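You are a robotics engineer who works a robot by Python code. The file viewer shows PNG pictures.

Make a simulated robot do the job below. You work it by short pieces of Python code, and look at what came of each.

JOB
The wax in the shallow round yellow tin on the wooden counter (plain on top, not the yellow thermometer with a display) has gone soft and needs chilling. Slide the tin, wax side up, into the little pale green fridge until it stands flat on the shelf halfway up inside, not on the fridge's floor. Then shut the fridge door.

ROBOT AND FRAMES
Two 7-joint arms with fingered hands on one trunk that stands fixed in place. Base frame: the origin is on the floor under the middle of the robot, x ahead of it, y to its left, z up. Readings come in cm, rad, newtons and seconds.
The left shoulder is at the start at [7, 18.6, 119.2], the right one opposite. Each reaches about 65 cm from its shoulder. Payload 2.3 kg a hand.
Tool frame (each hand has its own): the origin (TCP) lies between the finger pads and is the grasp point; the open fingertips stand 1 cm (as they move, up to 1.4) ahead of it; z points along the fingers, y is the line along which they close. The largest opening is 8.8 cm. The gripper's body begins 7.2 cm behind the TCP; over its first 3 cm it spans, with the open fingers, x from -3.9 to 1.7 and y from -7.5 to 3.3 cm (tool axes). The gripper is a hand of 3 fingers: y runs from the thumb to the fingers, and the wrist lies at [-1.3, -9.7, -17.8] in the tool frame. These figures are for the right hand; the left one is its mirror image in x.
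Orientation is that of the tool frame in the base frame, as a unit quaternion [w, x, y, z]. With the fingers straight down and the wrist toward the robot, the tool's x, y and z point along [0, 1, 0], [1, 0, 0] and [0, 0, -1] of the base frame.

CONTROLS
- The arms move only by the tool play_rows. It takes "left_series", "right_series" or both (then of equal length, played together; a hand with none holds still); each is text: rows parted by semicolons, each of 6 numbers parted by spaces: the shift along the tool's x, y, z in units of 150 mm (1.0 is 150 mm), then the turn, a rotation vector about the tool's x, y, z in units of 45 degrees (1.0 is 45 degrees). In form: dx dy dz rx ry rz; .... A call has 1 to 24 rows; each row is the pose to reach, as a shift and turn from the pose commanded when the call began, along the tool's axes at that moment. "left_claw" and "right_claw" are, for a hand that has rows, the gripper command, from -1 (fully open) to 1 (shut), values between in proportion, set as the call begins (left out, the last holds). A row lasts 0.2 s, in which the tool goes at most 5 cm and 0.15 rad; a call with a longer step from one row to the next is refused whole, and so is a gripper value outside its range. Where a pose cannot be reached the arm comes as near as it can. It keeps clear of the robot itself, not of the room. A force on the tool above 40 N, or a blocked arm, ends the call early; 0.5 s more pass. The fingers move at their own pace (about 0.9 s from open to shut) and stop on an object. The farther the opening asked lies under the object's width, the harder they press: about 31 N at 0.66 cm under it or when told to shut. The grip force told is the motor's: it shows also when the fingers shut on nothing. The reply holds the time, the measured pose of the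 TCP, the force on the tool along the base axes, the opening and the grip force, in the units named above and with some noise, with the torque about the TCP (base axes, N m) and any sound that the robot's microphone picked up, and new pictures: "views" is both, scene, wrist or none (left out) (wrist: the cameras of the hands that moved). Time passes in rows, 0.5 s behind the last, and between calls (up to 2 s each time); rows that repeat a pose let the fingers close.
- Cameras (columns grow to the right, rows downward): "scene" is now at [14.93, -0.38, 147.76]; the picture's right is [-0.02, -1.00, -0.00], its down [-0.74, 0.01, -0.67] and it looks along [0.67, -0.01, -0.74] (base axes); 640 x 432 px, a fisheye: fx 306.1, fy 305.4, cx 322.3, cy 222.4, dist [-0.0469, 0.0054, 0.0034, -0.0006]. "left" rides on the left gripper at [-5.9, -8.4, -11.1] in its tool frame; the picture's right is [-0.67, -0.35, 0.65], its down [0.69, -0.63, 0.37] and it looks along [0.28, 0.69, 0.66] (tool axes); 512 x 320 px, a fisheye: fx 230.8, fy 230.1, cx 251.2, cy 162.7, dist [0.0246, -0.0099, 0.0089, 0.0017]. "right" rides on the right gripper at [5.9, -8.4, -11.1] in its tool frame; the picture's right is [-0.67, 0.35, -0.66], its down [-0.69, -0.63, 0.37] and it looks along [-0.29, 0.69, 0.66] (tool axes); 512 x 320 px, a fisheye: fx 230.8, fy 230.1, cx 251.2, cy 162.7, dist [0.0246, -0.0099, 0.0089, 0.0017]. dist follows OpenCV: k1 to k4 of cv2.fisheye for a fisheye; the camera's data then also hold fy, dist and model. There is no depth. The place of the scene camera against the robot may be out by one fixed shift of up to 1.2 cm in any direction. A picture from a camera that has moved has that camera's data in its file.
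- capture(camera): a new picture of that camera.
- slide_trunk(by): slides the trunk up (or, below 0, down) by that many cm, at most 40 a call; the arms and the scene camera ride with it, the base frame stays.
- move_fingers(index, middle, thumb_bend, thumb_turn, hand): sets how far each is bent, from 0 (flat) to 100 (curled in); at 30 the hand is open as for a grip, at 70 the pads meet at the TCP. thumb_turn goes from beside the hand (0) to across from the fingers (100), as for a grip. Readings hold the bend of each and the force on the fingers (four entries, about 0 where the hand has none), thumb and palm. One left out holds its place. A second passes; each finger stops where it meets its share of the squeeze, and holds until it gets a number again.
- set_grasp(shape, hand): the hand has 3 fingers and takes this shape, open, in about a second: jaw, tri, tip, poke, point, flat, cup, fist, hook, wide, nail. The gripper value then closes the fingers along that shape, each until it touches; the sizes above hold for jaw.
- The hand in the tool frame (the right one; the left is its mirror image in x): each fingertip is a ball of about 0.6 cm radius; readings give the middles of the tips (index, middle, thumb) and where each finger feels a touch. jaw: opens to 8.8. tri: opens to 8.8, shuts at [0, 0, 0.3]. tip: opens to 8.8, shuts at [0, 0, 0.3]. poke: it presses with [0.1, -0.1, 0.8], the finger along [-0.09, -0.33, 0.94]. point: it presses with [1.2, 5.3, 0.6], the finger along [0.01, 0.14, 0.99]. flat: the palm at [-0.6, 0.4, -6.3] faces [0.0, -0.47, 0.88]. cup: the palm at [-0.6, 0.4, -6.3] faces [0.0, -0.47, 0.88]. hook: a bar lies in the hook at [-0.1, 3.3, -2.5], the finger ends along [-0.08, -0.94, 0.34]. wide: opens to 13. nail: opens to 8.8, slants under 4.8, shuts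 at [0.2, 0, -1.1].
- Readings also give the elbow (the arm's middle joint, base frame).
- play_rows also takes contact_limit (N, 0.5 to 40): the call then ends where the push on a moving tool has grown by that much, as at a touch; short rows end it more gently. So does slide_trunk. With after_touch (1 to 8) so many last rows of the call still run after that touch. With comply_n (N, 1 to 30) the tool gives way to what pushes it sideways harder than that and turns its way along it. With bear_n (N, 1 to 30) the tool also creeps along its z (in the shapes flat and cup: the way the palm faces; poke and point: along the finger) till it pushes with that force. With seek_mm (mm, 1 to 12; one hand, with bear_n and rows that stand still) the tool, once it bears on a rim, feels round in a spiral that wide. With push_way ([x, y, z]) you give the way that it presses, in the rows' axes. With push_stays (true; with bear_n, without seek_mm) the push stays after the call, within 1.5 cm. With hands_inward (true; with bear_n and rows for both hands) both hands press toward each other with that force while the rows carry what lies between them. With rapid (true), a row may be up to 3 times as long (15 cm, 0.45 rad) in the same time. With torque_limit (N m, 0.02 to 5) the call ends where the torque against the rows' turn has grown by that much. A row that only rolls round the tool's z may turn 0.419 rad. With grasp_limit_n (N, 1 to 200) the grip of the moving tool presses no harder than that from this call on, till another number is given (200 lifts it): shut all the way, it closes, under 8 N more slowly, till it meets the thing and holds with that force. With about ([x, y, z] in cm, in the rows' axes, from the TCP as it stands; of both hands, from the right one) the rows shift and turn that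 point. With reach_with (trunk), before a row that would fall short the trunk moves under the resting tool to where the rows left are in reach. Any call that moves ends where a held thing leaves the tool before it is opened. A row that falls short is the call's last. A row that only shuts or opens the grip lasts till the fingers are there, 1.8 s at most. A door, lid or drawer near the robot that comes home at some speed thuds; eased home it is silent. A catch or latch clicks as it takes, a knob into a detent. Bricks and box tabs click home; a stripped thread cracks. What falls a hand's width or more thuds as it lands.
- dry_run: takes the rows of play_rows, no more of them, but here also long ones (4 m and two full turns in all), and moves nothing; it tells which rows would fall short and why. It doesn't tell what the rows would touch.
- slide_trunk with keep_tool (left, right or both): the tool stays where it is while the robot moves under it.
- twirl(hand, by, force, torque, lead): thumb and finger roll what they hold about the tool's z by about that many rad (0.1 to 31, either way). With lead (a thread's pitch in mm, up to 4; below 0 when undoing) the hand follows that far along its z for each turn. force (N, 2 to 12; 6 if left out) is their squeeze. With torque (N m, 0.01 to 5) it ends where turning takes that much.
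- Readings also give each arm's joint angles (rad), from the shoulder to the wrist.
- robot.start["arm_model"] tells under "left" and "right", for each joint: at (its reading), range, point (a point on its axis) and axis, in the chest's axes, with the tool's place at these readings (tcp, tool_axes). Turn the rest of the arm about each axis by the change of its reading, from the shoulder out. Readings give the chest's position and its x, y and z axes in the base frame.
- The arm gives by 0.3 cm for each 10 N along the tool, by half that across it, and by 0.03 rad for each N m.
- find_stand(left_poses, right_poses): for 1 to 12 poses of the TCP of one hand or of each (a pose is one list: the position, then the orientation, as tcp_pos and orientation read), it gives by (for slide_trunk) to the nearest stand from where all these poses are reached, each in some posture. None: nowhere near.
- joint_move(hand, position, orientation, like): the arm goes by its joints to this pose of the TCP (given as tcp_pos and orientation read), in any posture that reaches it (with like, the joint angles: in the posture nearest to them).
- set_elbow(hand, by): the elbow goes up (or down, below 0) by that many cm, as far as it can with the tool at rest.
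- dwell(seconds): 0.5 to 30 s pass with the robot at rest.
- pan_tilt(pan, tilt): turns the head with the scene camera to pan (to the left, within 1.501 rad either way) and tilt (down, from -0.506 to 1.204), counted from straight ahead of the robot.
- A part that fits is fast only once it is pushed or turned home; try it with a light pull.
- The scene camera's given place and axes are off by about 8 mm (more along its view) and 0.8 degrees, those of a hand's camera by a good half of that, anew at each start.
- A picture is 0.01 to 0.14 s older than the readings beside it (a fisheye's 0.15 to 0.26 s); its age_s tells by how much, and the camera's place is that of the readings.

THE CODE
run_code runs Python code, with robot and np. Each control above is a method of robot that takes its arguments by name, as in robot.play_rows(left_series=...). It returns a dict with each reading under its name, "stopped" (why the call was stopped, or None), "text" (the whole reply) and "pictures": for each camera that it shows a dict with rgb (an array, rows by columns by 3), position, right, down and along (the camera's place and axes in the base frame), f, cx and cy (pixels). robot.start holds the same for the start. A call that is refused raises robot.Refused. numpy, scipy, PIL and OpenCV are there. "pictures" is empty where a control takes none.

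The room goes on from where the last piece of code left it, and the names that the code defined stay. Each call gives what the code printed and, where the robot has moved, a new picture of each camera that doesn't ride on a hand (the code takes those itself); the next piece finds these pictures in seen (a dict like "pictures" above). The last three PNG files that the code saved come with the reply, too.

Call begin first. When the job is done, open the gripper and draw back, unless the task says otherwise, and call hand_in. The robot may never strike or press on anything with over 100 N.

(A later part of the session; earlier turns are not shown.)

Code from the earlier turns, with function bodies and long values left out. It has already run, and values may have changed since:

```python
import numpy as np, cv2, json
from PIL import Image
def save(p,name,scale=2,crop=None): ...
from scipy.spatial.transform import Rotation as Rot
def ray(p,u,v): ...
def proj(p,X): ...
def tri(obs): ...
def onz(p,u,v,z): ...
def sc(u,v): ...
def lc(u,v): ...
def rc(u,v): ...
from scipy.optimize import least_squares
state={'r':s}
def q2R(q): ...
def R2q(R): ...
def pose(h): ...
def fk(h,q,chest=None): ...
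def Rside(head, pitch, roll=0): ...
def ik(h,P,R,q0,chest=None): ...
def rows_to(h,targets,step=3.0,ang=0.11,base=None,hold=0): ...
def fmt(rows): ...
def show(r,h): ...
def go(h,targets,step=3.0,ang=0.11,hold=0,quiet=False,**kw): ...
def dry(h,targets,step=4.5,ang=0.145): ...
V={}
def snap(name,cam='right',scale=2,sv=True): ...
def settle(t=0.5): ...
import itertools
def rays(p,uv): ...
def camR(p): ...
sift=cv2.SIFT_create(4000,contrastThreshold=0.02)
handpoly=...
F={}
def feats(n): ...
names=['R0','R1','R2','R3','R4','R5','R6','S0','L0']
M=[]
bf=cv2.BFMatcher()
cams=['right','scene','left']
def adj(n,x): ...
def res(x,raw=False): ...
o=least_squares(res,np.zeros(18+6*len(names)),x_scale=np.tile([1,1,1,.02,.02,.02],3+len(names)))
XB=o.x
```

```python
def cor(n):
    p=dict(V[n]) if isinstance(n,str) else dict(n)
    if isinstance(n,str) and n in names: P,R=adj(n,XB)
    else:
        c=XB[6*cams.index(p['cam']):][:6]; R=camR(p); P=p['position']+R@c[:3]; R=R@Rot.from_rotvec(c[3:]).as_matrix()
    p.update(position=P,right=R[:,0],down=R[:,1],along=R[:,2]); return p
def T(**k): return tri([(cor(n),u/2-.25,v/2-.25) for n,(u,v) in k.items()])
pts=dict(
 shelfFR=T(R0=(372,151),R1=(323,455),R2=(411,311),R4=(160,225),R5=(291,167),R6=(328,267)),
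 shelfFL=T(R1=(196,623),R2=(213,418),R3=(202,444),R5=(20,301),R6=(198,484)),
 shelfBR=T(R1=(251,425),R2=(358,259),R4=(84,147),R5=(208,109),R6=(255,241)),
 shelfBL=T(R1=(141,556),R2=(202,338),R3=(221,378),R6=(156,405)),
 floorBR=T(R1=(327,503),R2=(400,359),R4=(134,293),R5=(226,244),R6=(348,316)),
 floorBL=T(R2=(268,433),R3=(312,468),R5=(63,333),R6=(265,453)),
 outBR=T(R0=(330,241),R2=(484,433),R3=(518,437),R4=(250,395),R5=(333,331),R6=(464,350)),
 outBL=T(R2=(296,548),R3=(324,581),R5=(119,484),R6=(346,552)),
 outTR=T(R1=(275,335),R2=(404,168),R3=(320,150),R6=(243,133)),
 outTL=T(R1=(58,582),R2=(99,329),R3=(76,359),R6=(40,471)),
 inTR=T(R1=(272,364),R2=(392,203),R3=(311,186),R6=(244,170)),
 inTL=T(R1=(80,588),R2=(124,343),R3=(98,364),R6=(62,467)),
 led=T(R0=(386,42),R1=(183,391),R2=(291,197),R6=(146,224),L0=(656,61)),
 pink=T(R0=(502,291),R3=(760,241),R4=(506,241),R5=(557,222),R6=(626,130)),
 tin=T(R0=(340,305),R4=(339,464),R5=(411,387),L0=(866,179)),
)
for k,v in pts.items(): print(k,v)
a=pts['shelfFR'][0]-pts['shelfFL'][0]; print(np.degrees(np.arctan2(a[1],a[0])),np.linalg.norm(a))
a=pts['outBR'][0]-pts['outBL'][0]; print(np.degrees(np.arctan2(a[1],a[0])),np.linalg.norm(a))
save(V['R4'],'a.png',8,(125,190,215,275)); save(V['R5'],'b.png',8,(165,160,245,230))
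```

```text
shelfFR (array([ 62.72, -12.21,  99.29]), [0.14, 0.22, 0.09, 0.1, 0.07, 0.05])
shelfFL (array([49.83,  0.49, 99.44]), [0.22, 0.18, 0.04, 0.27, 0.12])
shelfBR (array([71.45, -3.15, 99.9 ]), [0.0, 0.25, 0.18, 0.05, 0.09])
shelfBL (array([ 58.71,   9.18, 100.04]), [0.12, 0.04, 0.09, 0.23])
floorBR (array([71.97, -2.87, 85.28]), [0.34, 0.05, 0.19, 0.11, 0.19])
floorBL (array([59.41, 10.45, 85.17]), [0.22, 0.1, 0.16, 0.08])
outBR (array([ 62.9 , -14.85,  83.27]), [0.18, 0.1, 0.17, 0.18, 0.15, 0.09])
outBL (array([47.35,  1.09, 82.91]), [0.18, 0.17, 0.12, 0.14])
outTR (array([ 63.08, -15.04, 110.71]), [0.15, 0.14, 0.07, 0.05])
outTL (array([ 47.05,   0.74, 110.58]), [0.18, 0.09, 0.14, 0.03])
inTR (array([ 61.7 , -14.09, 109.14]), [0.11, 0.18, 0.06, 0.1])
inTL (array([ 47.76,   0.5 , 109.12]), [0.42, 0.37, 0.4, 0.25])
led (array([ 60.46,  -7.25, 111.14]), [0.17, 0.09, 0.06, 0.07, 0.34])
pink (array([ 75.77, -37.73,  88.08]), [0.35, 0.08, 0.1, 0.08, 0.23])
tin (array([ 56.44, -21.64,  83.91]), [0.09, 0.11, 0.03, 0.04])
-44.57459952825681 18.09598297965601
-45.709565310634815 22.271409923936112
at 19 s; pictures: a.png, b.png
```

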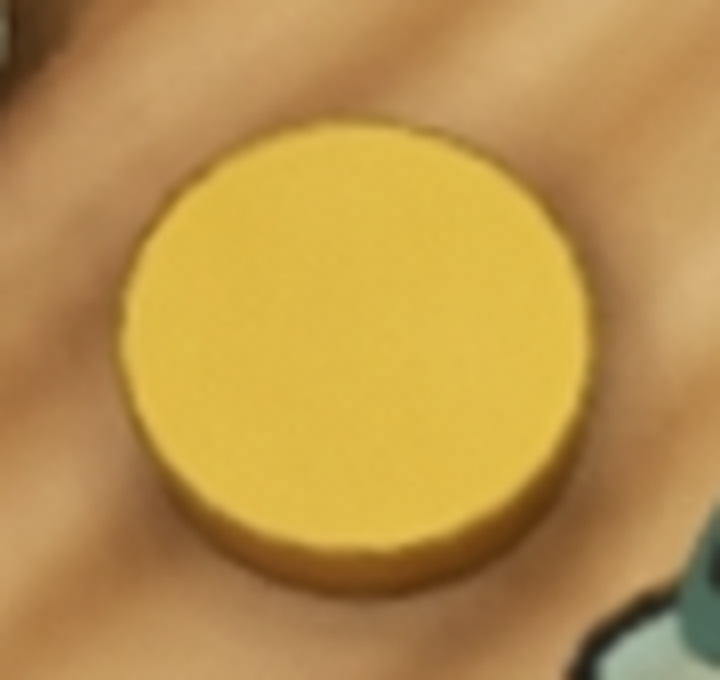

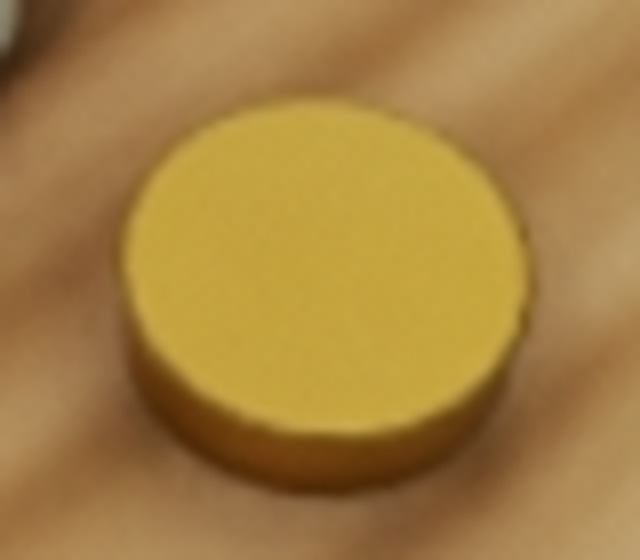

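```python
def cp(n,box,sc_,uv): return [(cor(n),box[0]+(u+.5)/sc_-.5,box[1]+(v+.5)/sc_-.5) for u,v in uv]
top=cp('R4',(125,190),8,[(121,335),(355,121),(592,335),(360,550),(185,190),(525,185),(530,478),(185,485)])+cp('R5',(165,160),8,[(123,255),(315,98),(530,275),(330,434),(180,143),(470,150),(475,390),(180,375)])
bot=cp('R4',(125,190),8,[(360,597),(250,570),(470,567)])+cp('R5',(165,160),8,[(325,492),(210,462),(440,458)])
def f(x):
    o=[np.linalg.norm(onz(*t,x[2])[:2]-x[:2])-x[3] for t in top]+[np.linalg.norm(onz(*t,x[4])[:2]-x[:2])-x[3] for t in bot]
    return o
def onz(p,u,v,z):
    o,d=ray(p,u,v); return (o+d*(z-o[2])/d[2])
o=least_squares(f,[56.4,-21.6,83.9,3.9,81.3]); print(o.x,np.round(o.fun,2))
def f2(x): return f([x[0],x[1],83.9,x[2],x[3]])
o=least_squares(f2,[56.4,-21.6,3.9,81.3]); print(o.x,np.round(o.fun,2))
U=np.array([1,-1,0])/2**.5; N=np.array([1,1,0])/2**.5; Z=np.array([0,0,1.])
def W(u,n,z): return u*U+n*N+z*Z
def Fr(P): P=np.array(P); return np.round([P@U,P@N,P[2]],2)
for k,v in pts.items(): print(k,Fr(v[0]))
def overlay(n,polys,name,scale=3,crop=None):
    p=cor(n); im=cv2.resize(p['rgb'],None,fx=scale,fy=scale,interpolation=cv2.INTER_CUBIC).copy()
    for poly,c in polys:
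        poly=np.array(poly,float); X=np.concatenate([np.linspace(a,b,12) for a,b in zip(poly[:-1],poly[1:])])
        uv=(proj(p,X)+.5)*scale-.5
        cv2.polylines(im,[np.round(uv*16).astype(np.int32)],False,c,1,cv2.LINE_AA,4)
    if crop: im=im[int(crop[1]*scale):int(crop[3]*scale),int(crop[0]*scale):int(crop[2]*scale)]
    Image.fromarray(im).save(name)
def circ(c,r): return [np.array(c)+r*np.array([np.cos(a),np.sin(a),0]) for a in np.linspace(0,2*np.pi,25)]
def rect_z(u0,u1,n0,n1,z): return [W(u0,n0,z),W(u1,n0,z),W(u1,n1,z),W(u0,n1,z),W(u0,n0,z)]
def rect_n(u0,u1,z0,z1,n): return [W(u0,n,z0),W(u1,n,z0),W(u1,n,z1),W(u0,n,z1),W(u0,n,z0)]
model=[(rect_z(34.9,53,35.6,48.3,99.6),(255,0,0)),(rect_n(34.9,53,85.2,108.8,34),(0,0,255)),(rect_n(32.7,55.2,83,111.1,34),(255,255,0))]
overlay('R3',model,'a.png',4,(20,60,290,310)); overlay('R2',model,'b.png',4,(20,60,290,310))
```

```text
[ 56.08886969 -21.61484662  84.94258085   4.01615157  82.58313683] [-0.06 -0.01  0.03 -0.02 -0.07  0.03 -0.01 -0.02  0.04  0.   -0.03  0.
  0.01  0.06  0.01  0.03  0.05  0.07 -0.03 -0.02  0.05 -0.09]
[ 56.68073742 -21.64908408   4.16865091  81.59032086] [ 0.01 -0.12 -0.04  0.07 -0.1  -0.1   0.01  0.09 -0.05  0.12  0.02 -0.15
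  0.03  0.2  -0.05 -0.14  0.19  0.21  0.06 -0.1  -0.05 -0.12]
shelfFR [52.98 35.72 99.29]
shelfFL [34.89 35.58 99.44]
shelfBR [52.75 48.3  99.9 ]
shelfBL [ 35.02  48.01 100.04]
floorBR [52.92 48.86 85.28]
floorBL [34.62 49.4  85.17]
outBR [54.98 33.98 83.27]
outBL [32.71 34.25 82.91]
outTR [ 55.24  33.97 110.71]
outTL [ 32.75  33.79 110.58]
inTR [ 53.59  33.67 109.14]
inTL [ 33.42  34.12 109.12]
led [ 47.88  37.63 111.14]
pink [80.26 26.9  88.08]
tin [55.21 24.61 83.91]
at 19 s; pictures: a.png, b.png
```

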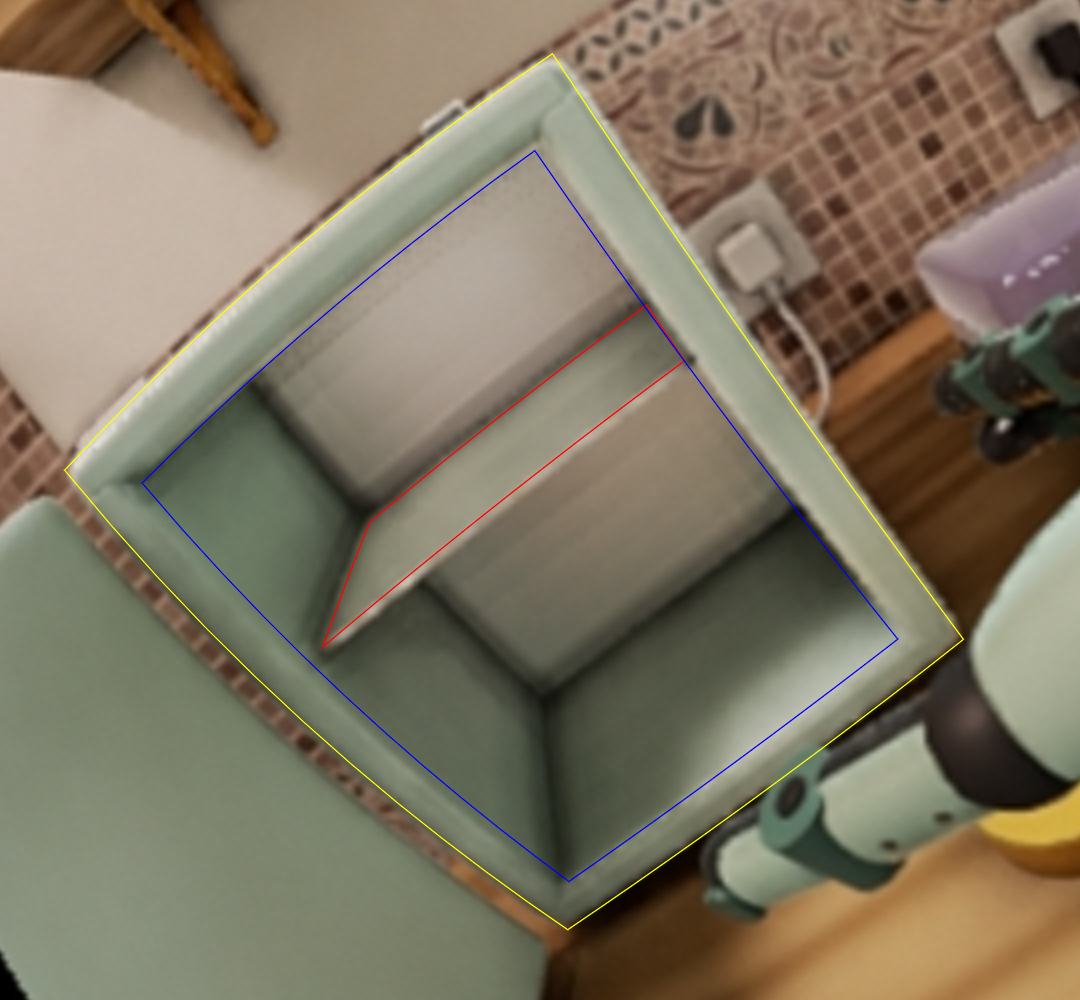

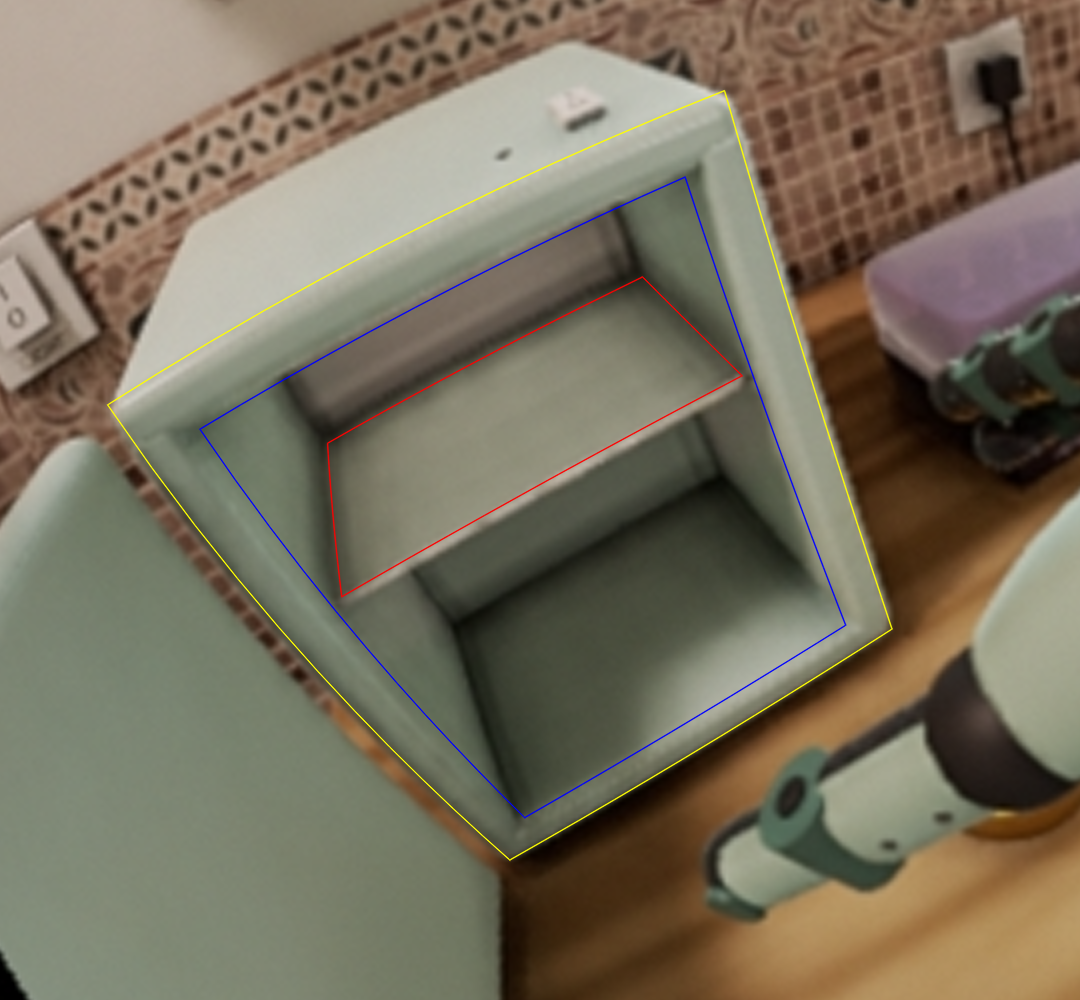

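```python
from scipy.ndimage import map_coordinates
def edges(n,c,r,angs=None):
    p=cor(n); im=p['rgb'].astype(float); out=[]
    c0=proj(p,c)[0]
    yel=(im[...,1]-im[...,2])
    ref=np.array([map_coordinates(yel,[[c0[1]],[c0[0]]],order=1)[0]])
    for a in np.linspace(0,2*np.pi,48,endpoint=False):
        e=proj(p,c+r*np.array([np.cos(a),np.sin(a),0]))[0]; d=(e-c0); L=np.linalg.norm(d); d/=L
        t=np.arange(L-4.5,L+4.5,0.1); q=c0+t[:,None]*d
        v=map_coordinates(yel,[q[:,1],q[:,0]],order=1)
        if abs(v[0]-ref)>0.15*ref or v[0]-v.min()<25: continue
        g=-np.gradient(np.convolve(v,np.ones(9)/9,'same'))[6:-6]; w=np.clip(g-0.6*g.max(),0,None)
        out.append((w[:,None]*q[6:-6]).sum(0)/w.sum())
    return p,np.array(out)
E={n:edges(n,np.array([56.3,-21.6,84.3]),4.05) for n in ['R0','R4','R5','L0','S0']}
def fit(ns):
    def f(x): return np.concatenate([[np.linalg.norm(onz(E[n][0],u,v,x[2])[:2]-x[:2])-x[3] for u,v in E[n][1]] for n in ns])
    o=least_squares(f,[56.4,-21.6,84,4],loss='soft_l1',f_scale=.05); print(ns,o.x.round(2),np.std(o.fun).round(3))
fit(['R0','R4','R5','L0','S0']); fit(['R0','R4','R5']); fit(['R4','R5']); fit(['R4','L0']); fit(['R0','L0'])
```

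```text
['R0', 'R4', 'R5', 'L0', 'S0'] [ 56.5  -21.62  84.24   4.06] 0.098
['R0', 'R4', 'R5'] [ 56.16 -21.61  84.8    4.01] 0.047
['R4', 'R5'] [ 56.2  -21.6   84.7    4.01] 0.032
['R4', 'L0'] [ 56.58 -21.59  84.01   4.06] 0.074
['R0', 'L0'] [ 56.72 -21.63  83.96   4.05] 0.065
at 19 s; pictures: none, as the robot has not moved
```

```python
TIN=np.array([56.2,-21.6,84.8])
Pg=np.array([56.2,-21.6,84.2])
for hd in (45,60,75):
    print(hd,robot.find_stand(right_poses=[list(Pg)+R2q(Rside(hd,25)),list(W(44,41.5,101.5))+R2q(Rside(75,25)),list(W(44,26,102))+R2q(Rside(75,25))])['text'])
q0=np.array(state['r']['right_joint angles']); c=np.array(state['r']['chest position']); print(c,q0)
for dz in (-10,-15,-20,-25):
    for P,R in [(Pg,Rside(50,25)),(W(44,26,102),Rside(75,25)),(W(44,41.5,101.5),Rside(75,25))]:
        q,e=ik('right',P,R,q0,c+[0,0,dz]); print(dz,q.round(2),round(e,2),Fr(fk('right',q,c+[0,0,dz])[2][3]),Fr(fk('right',q,c+[0,0,dz])[2][5]))
P,R=pose('left')
dry('left',[((32,24,122),R)])
```

```text
45 by: -10.0
60 by: -20.0
75 by: -20.0
[  0.48  -0.21 119.12] [ 2.525  1.147  0.115  1.836  0.101 -0.194  0.066]
-10 [ 1.53  0.74  0.69  1.34 -0.76  0.6   0.92] 0.0 [ 40.88  -5.66 106.54] [46.81  7.02 90.57]
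-10 [ 2.18  1.01  0.74  1.88 -0.05  0.07  0.02] 0.0 [ 39.77 -12.88 115.41] [ 43.94   6.73 108.37]
-10 [ 1.85  0.35  0.94  1.1   0.15 -0.03  0.06] 0.0 [ 37.85   2.74 113.74] [ 43.94  22.23 107.87]
-15 [ 1.68  0.86  0.76  1.52 -0.58  0.5   0.66] 0.0 [ 41.16  -8.24 104.23] [46.81  7.03 90.57]
-15 [ 2.46  0.91  0.56  1.86  0.1  -0.02  0.06] 0.0 [ 38.16 -12.78 114.48] [ 43.94   6.73 108.37]
-15 [ 2.03  0.29  0.78  1.09  0.27 -0.12  0.14] 0.0 [ 36.46   2.89 112.52] [ 43.94  22.23 107.87]
-20 [ 1.88  0.92  0.72  1.63 -0.34  0.43  0.43] 0.0 [ 40.9   -9.82 102.09] [46.81  7.03 90.57]
-20 [ 2.66  0.79  0.44  1.79  0.18 -0.14  0.15] 0.0 [ 36.   -12.44 112.96] [ 43.94   6.73 108.37]
-20 [ 2.17  0.21  0.63  1.    0.33 -0.26  0.27] 0.0 [ 34.58   3.31 110.34] [ 43.94  22.23 107.87]
-25 [ 2.12  0.91  0.62  1.69 -0.09  0.37  0.28] 0.0 [ 40.15 -10.61 100.36] [46.81  7.03 90.57]
-25 [ 2.78  0.67  0.38  1.67  0.21 -0.29  0.27] 0.0 [ 33.79 -11.81 110.56] [ 43.94   6.73 108.37]
-25 [ 2.25  0.12  0.52  0.82  0.33 -0.44  0.43] 0.0 [ 32.83   4.15 106.78] [ 43.94  22.23 107.87]
4 every row is in reach
left fingertips at the last pose, as now bent (base frame): [[36.8, 23.7, 121.7], [36.9, 25.1, 121.6], [26.9, 24.2, 121.8]]
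at 19 s; pictures: scene
```

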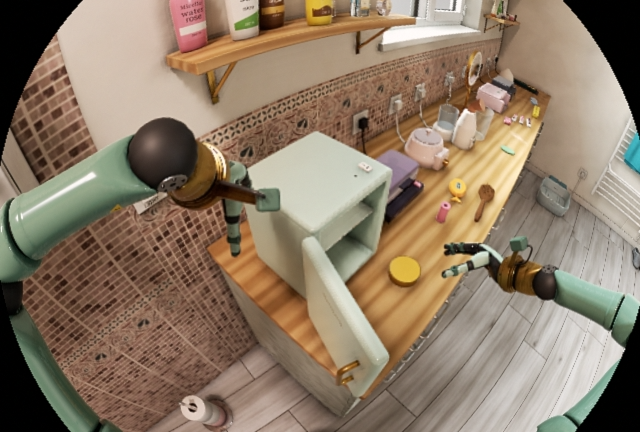

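```python
P,R=pose('left')
go('left',[((32,24,122),R)],step=2.0)
go('right',[((49,-28,102),Rside(52,25))],step=2.0,ang=0.08)
r=robot.slide_trunk(by=-15,keep_tool='right'); state['r']=r; show(r,'right'); show(r,'left'); print(r['chest position'])
r=robot.set_grasp(shape='wide',hand='right'); state['r']=r; print(r['right_fingertips'],r['right_width'],r['right_bend'])
r=robot.pan_tilt(pan=-0.3,tilt=0.75); state['r']=r
```

```text
t 21.7 stopped None
   tcp_pos [31.94, 24.08, 121.96];   orientation [-0.002, 0.706, 0.708, -0.001];   ft_force [0.3, 0.3, 0.8];   wrist_torque [0.01, -0.02, 0.01];   width 8.76;   grasp_force 0.0;   finger forces [0.0, 0.0, 0.0, 0.0, 0.0, 0.0];   joint angles [2.709, 1.234, 1.347, 2.08, 1.827, 1.705, -2.297];   elbow [11.23, 39.24, 127.78];
t 23.4 stopped None
   tcp_pos [49.17, -28.25, 101.97];   orientation [-0.236, 0.758, 0.368, 0.484];   ft_force [0.3, 0.2, -0.3];   wrist_torque [-0.01, -0.02, -0.01];   width 8.75;   grasp_force 0.0;   finger forces [0.1, 0.0, 0.0, 0.1, 0.0, 0.1];   joint angles [1.36, 1.417, 1.328, 1.799, -0.55, 0.211, 0.213];   elbow [12.57, -40.73, 117.23];
t 26.5 stopped None
   tcp_pos [49.17, -28.22, 102.02];   orientation [-0.236, 0.758, 0.368, 0.484];   ft_force [-0.6, -0.9, 0.3];   wrist_torque [-0.03, 0.01, 0.0];   width 8.75;   grasp_force 0.1;   finger forces [0.0, 0.0, 0.1, 0.0, 0.0, 0.0];   joint angles [2.789, 1.424, 0.429, 1.901, 1.292, 0.403, -1.381];   elbow [10.34, -41.24, 107.42];
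t 26.5 stopped None
   tcp_pos [32.01, 23.98, 107.01];   orientation [-0.002, 0.706, 0.708, -0.001];   ft_force [0.6, 0.4, 0.5];   wrist_torque [-0.02, 0.01, -0.01];   width 8.76;   grasp_force 0.0;   finger forces [0.1, 0.1, 0.0, 0.0, 0.0, 0.0];   joint angles [2.712, 1.232, 1.342, 2.075, 1.827, 1.702, -2.3];   elbow [11.43, 39.21, 112.9];
[0.33, -0.02, 104.26]
[[0.55, 7.01, -1.18], [-0.9, 6.97, -1.01], [-0.13, -6.95, -1.23]] 12.89 [13.0, 16.0, 0.0, 100.0]
at 29 s; pictures: scene
```

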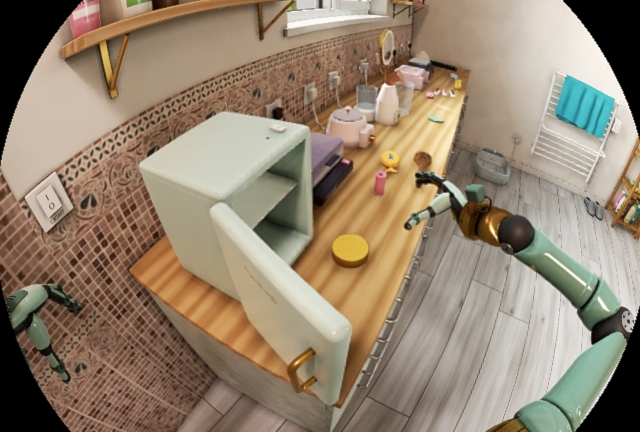

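```python
def claw(h,v,n=3,**kw):
    r=robot.play_rows(**{h+'_series':fmt([np.zeros(6)]*n),h+'_claw':v},**kw); state['r']=r
    print(v,r['stopped'],'w',r[h+'_width'],'F',r[h+'_grasp_force'],r[h+'_fingertips'],r[h+'_bend'],r[h+'_finger forces']); return r
claw('right',-0.23); claw('right',-0.62)
Rg=Rside(52,25)
go('right',[((54.5,-23.8,92),Rg)],step=2.0,ang=0.08,hold=2)
settle(); snap('R7'); snap('S1','scene',sv=False); save(V['S1'],'S1.png',4,(280,170,540,350))
```

```text
-0.23 None w 7.91 F 0.0 [[0.53, 4.6, 0.26], [-0.88, 4.54, 0.24], [-0.06, -4.52, 0.15]] [34.0, 34.0, 33.0, 98.0] [0.0, 0.0, 0.1, 0.1, 0.1, 0.1]
-0.62 None w 9.99 F 0.1 [[0.47, 5.48, 0.05], [-0.87, 5.77, -0.24], [0.0, -5.86, -0.27]] [25.0, 25.0, 1.0, 99.0] [0.0, 0.1, 0.0, 0.0, 0.0, 0.0]
t 35.0 stopped None
   tcp_pos [54.24, -23.65, 92.14];   orientation [-0.238, 0.757, 0.371, 0.483];   ft_force [0.4, 1.4, -0.7];   wrist_torque [0.01, 0.02, 0.01];   width 9.99;   grasp_force 0.2;   finger forces [0.0, 0.0, 0.0, 0.1, 0.1, 0.1];   joint angles [1.735, 1.187, 1.119, 1.726, 0.182, 0.29, -0.339];   elbow [17.63, -39.25, 104.95];
at 35 s; pictures: scene, R7.png, S1.png
```

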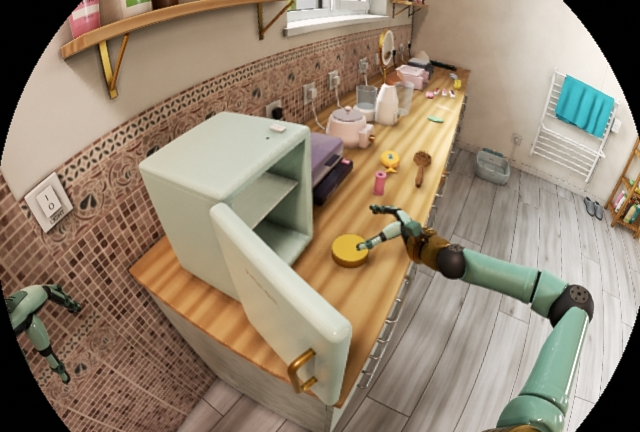

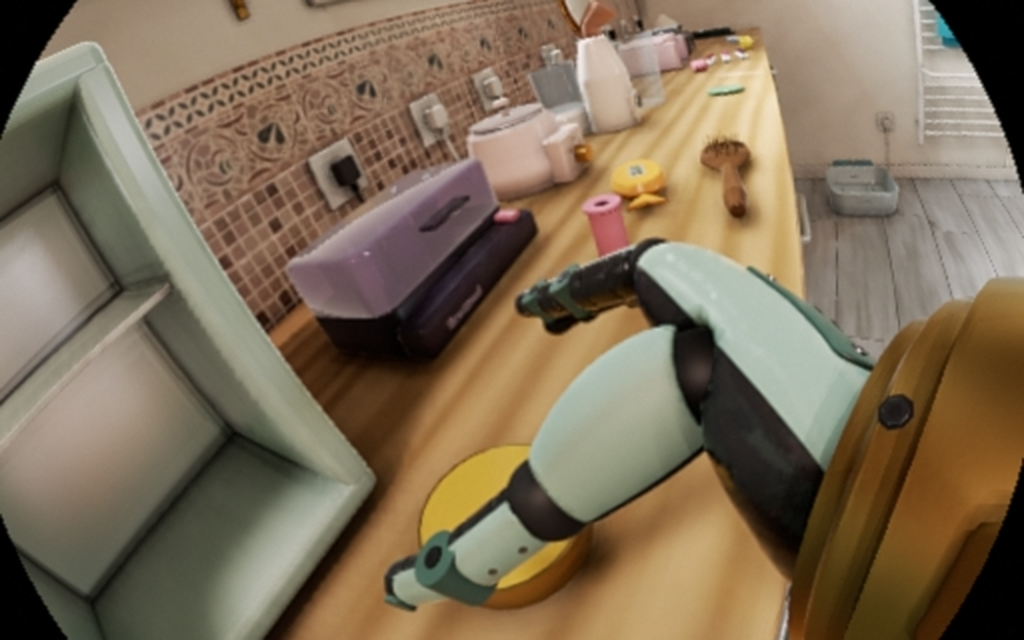

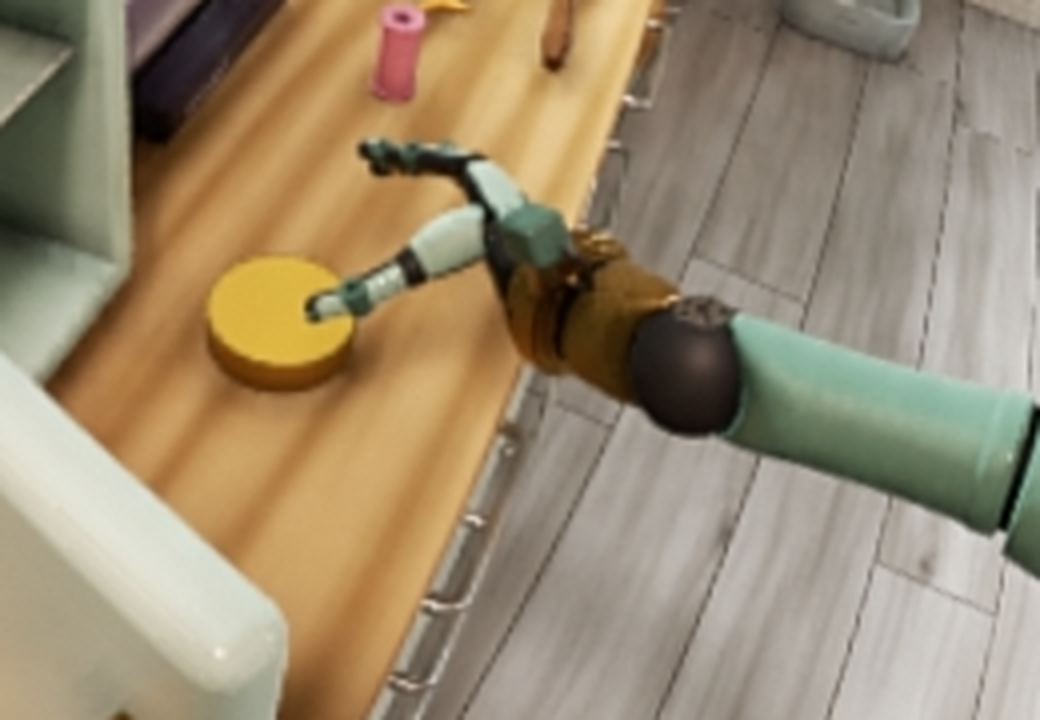

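```python
def tips(h='right'):
    P,R=pose(h); return np.array(state['r'][h+'_fingertips'])@R.T+P
def ball(c,p,r=0.6):
    d=c-p['position']; d/=np.linalg.norm(d); a=np.cross(d,[0,0,1]); a/=np.linalg.norm(a); b=np.cross(d,a)
    return [c+r*(a*np.cos(t)+b*np.sin(t)) for t in np.linspace(0,2*np.pi,13)]
pl=[(circ(TIN,4),(255,0,0)),(circ(TIN-[0,0,2.35],4),(0,0,255))]+[(ball(t,cor('R7')),(255,255,255)) for t in tips()]
overlay('R7',model+pl,'a.png',4,(0,60,330,320))
print(tips())
```

```text
[[ 58.714537   -26.81020631  92.5547454 ]
 [ 58.43667913 -27.64020605  91.46035268]
 [ 49.44443387 -20.25953554  92.28493012]]
at 35 s; pictures: a.png
```

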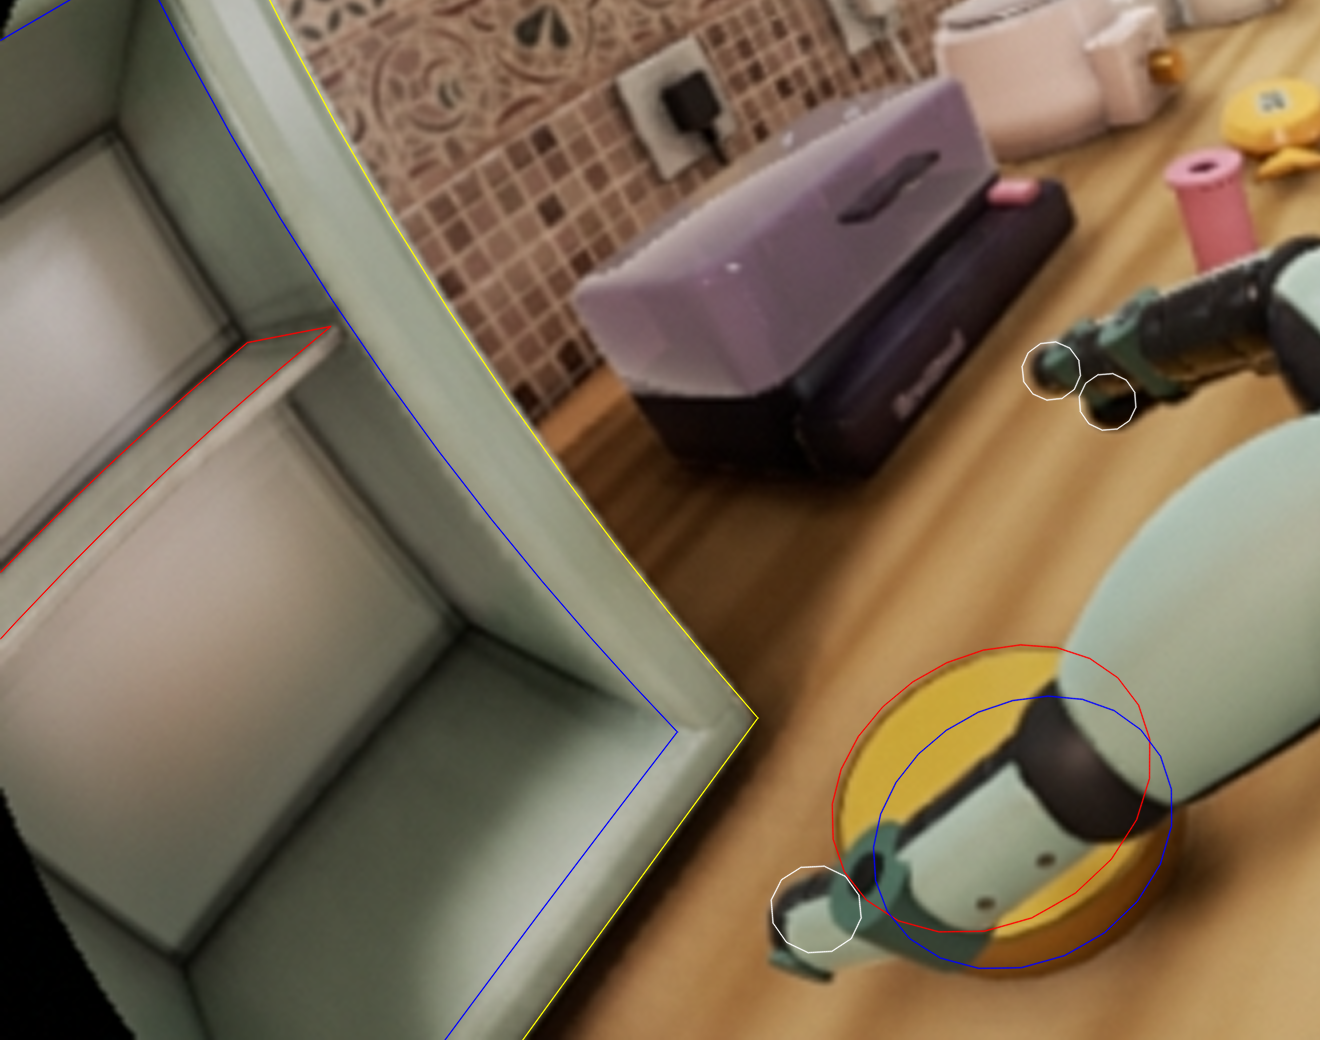

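```python
TIN=np.array([56.27,-21.62,84.62])
claw('right',-0.24); settle(); snap('R8'); snap('S2','scene',sv=False); save(V['S2'],'S2.png',8,(325,185,465,285))
p=cor('R8'); P,R=V['R8']['tool']
pl=[]
for y in range(-8,8): pl.append(([P+R@np.array([0,y,z]) for z in (-9,2)],(255,0,0) if y%4==0 else (0,0,255)))
for z in range(-9,3): pl.append(([P+R@np.array([0,y,z]) for y in (-8,7)],(255,0,0) if z%4==0 else (0,0,255)))
overlay('R8',pl,'a.png',4,(160,90,450,320))
```

```text
-0.24 None w 8.04 F 0.0 [[0.54, 4.62, 0.33], [-0.84, 4.58, 0.37], [-0.01, -4.74, 0.25]] [34.0, 34.0, 32.0, 98.0] [0.1, 0.0, 0.1, 0.0, 0.0, 0.0]
at 38 s; pictures: scene, R8.png, S2.png, a.png
```

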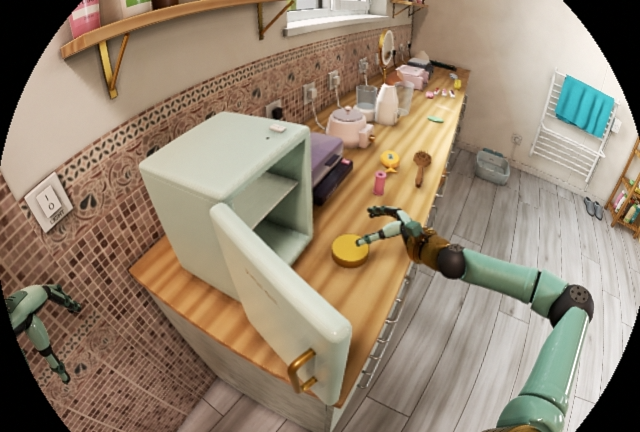

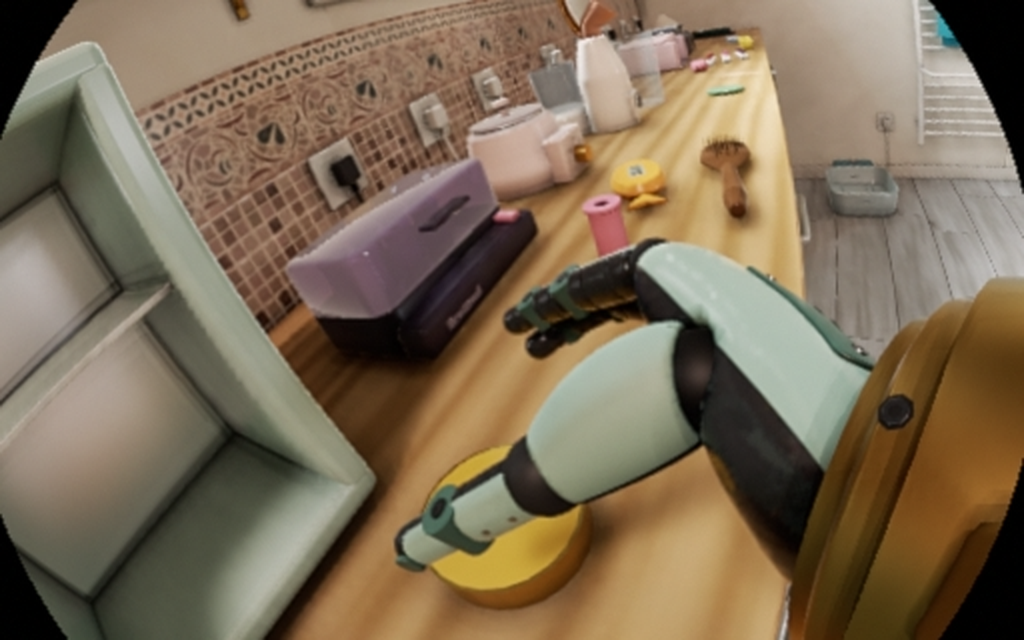

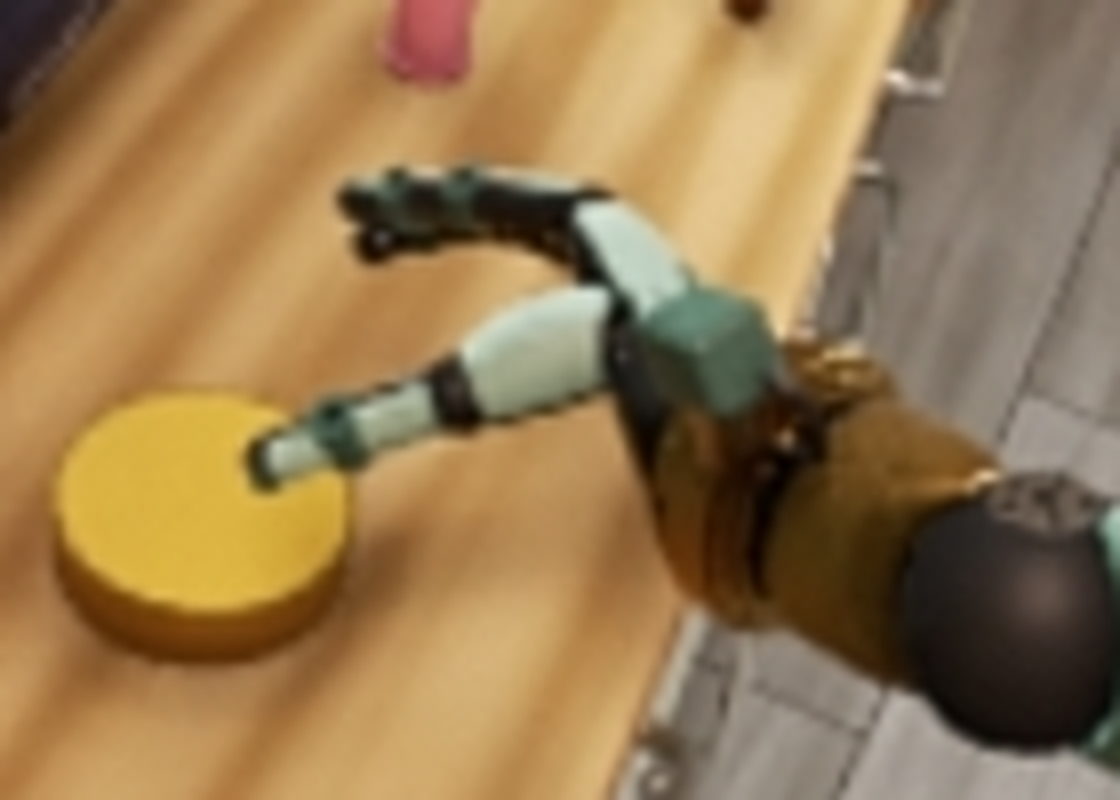

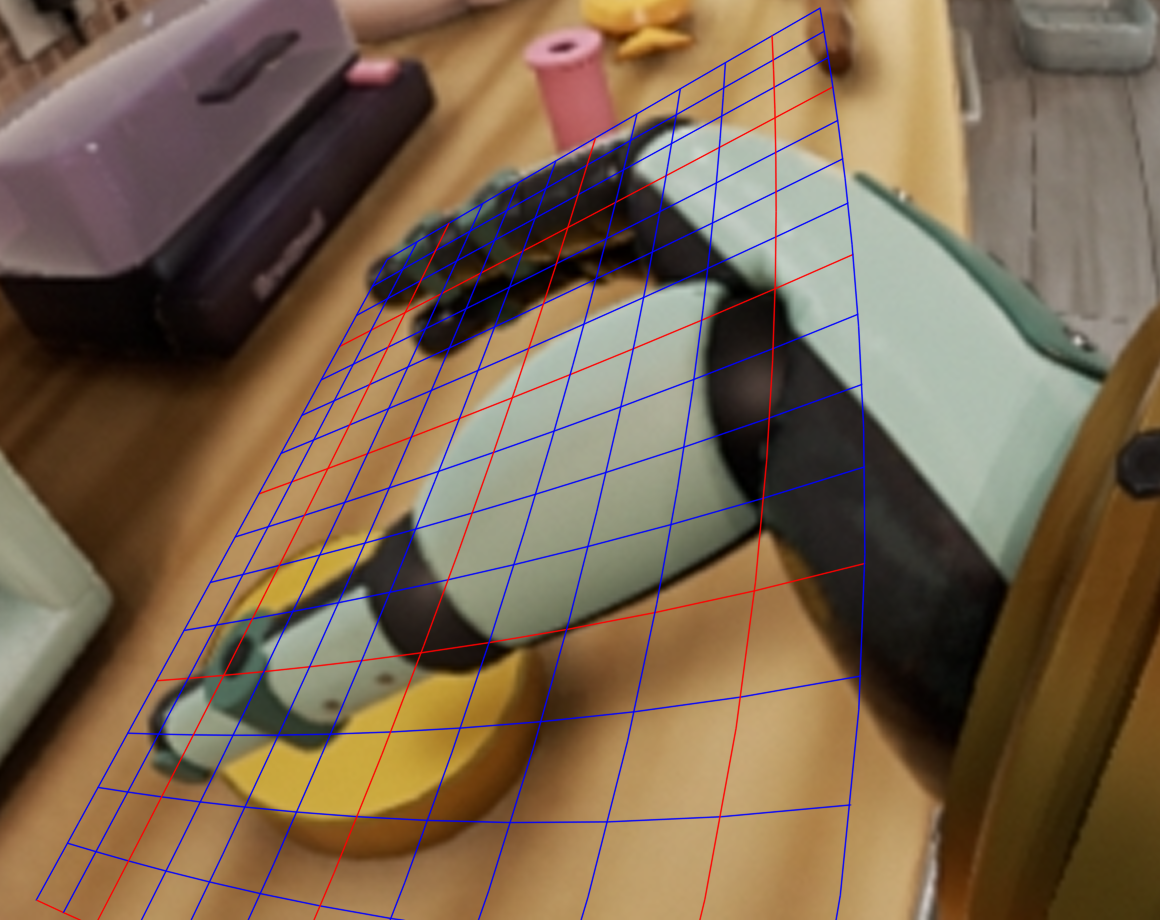

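```python
claw('right',-0.68)
Rg=Rside(52,24,-3); hv=np.array([np.cos(np.radians(52)),np.sin(np.radians(52)),0])
Pg=TIN-0.3*hv
go('right',[((Pg[0],Pg[1],88),Rg)],step=1.5,ang=0.08,hold=1)
go('right',[((Pg[0],Pg[1],87),Rg)],step=0.5,ang=0.08,hold=1)
go('right',[((Pg[0],Pg[1],84.9),Rg)],step=0.4,ang=0.08,hold=2,contact_limit=3)
print(Pg,tips())
settle(); snap('R9',sv=False); snap('S3','scene',sv=False); save(V['S3'],'S3.png',8,(305,200,445,300))
overlay('R9',[(circ(TIN,4),(255,0,0)),(circ(TIN-[0,0,2.35],4),(0,0,255))],'a.png',3)
```

```text
-0.68 None w 10.31 F 0.0 [[0.48, 5.87, -0.2], [-0.88, 6.12, -0.27], [0.07, -6.08, -0.36]] [21.0, 23.0, 0.0, 100.0] [0.1, 0.0, 0.1, 0.1, 0.0, 0.1]
t 44.6 stopped None
   tcp_pos [56.27, -21.91, 88.06];   orientation [-0.224, 0.746, 0.386, 0.494];   ft_force [-0.8, -0.4, 0.4];   wrist_torque [-0.01, 0.04, 0.0];   width 10.31;   grasp_force 0.1;   finger forces [0.0, 0.0, 0.0, 0.0, 0.0, 0.1];   joint angles [1.358, 1.07, 1.417, 1.585, -0.188, 0.307, -0.127];   elbow [19.44, -37.62, 101.06];
t 45.7 stopped None
   tcp_pos [56.09, -21.77, 86.72];   orientation [-0.227, 0.741, 0.388, 0.498];   ft_force [-0.6, -0.2, 0.5];   wrist_torque [-0.02, 0.02, -0.01];   width 10.31;   grasp_force 0.2;   finger forces [0.0, 0.0, 0.0, 0.1, 0.1, 0.0];   joint angles [1.244, 1.056, 1.511, 1.553, -0.307, 0.29, -0.061];   elbow [19.48, -37.51, 99.79];
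t 47.3 stopped None
   tcp_pos [56.1, -22.12, 84.97];   orientation [-0.223, 0.745, 0.387, 0.495];   ft_force [0.4, 0.3, 0.6];   wrist_torque [-0.02, -0.01, -0.02];   width 10.31;   grasp_force 0.0;   finger forces [0.0, 0.0, 0.1, 0.0, 0.0, 0.1];   joint angles [1.15, 1.028, 1.578, 1.504, -0.398, 0.283, -0.016];   elbow [19.75, -37.22, 98.65];
[ 56.08530156 -21.85640323  84.62      ] [[ 60.77064033 -25.61908903  85.78779881]
 [ 60.64484151 -26.30358402  84.59086887]
 [ 51.06084622 -18.69973168  84.87205197]]
at 48 s; pictures: scene, S3.png, a.png
```

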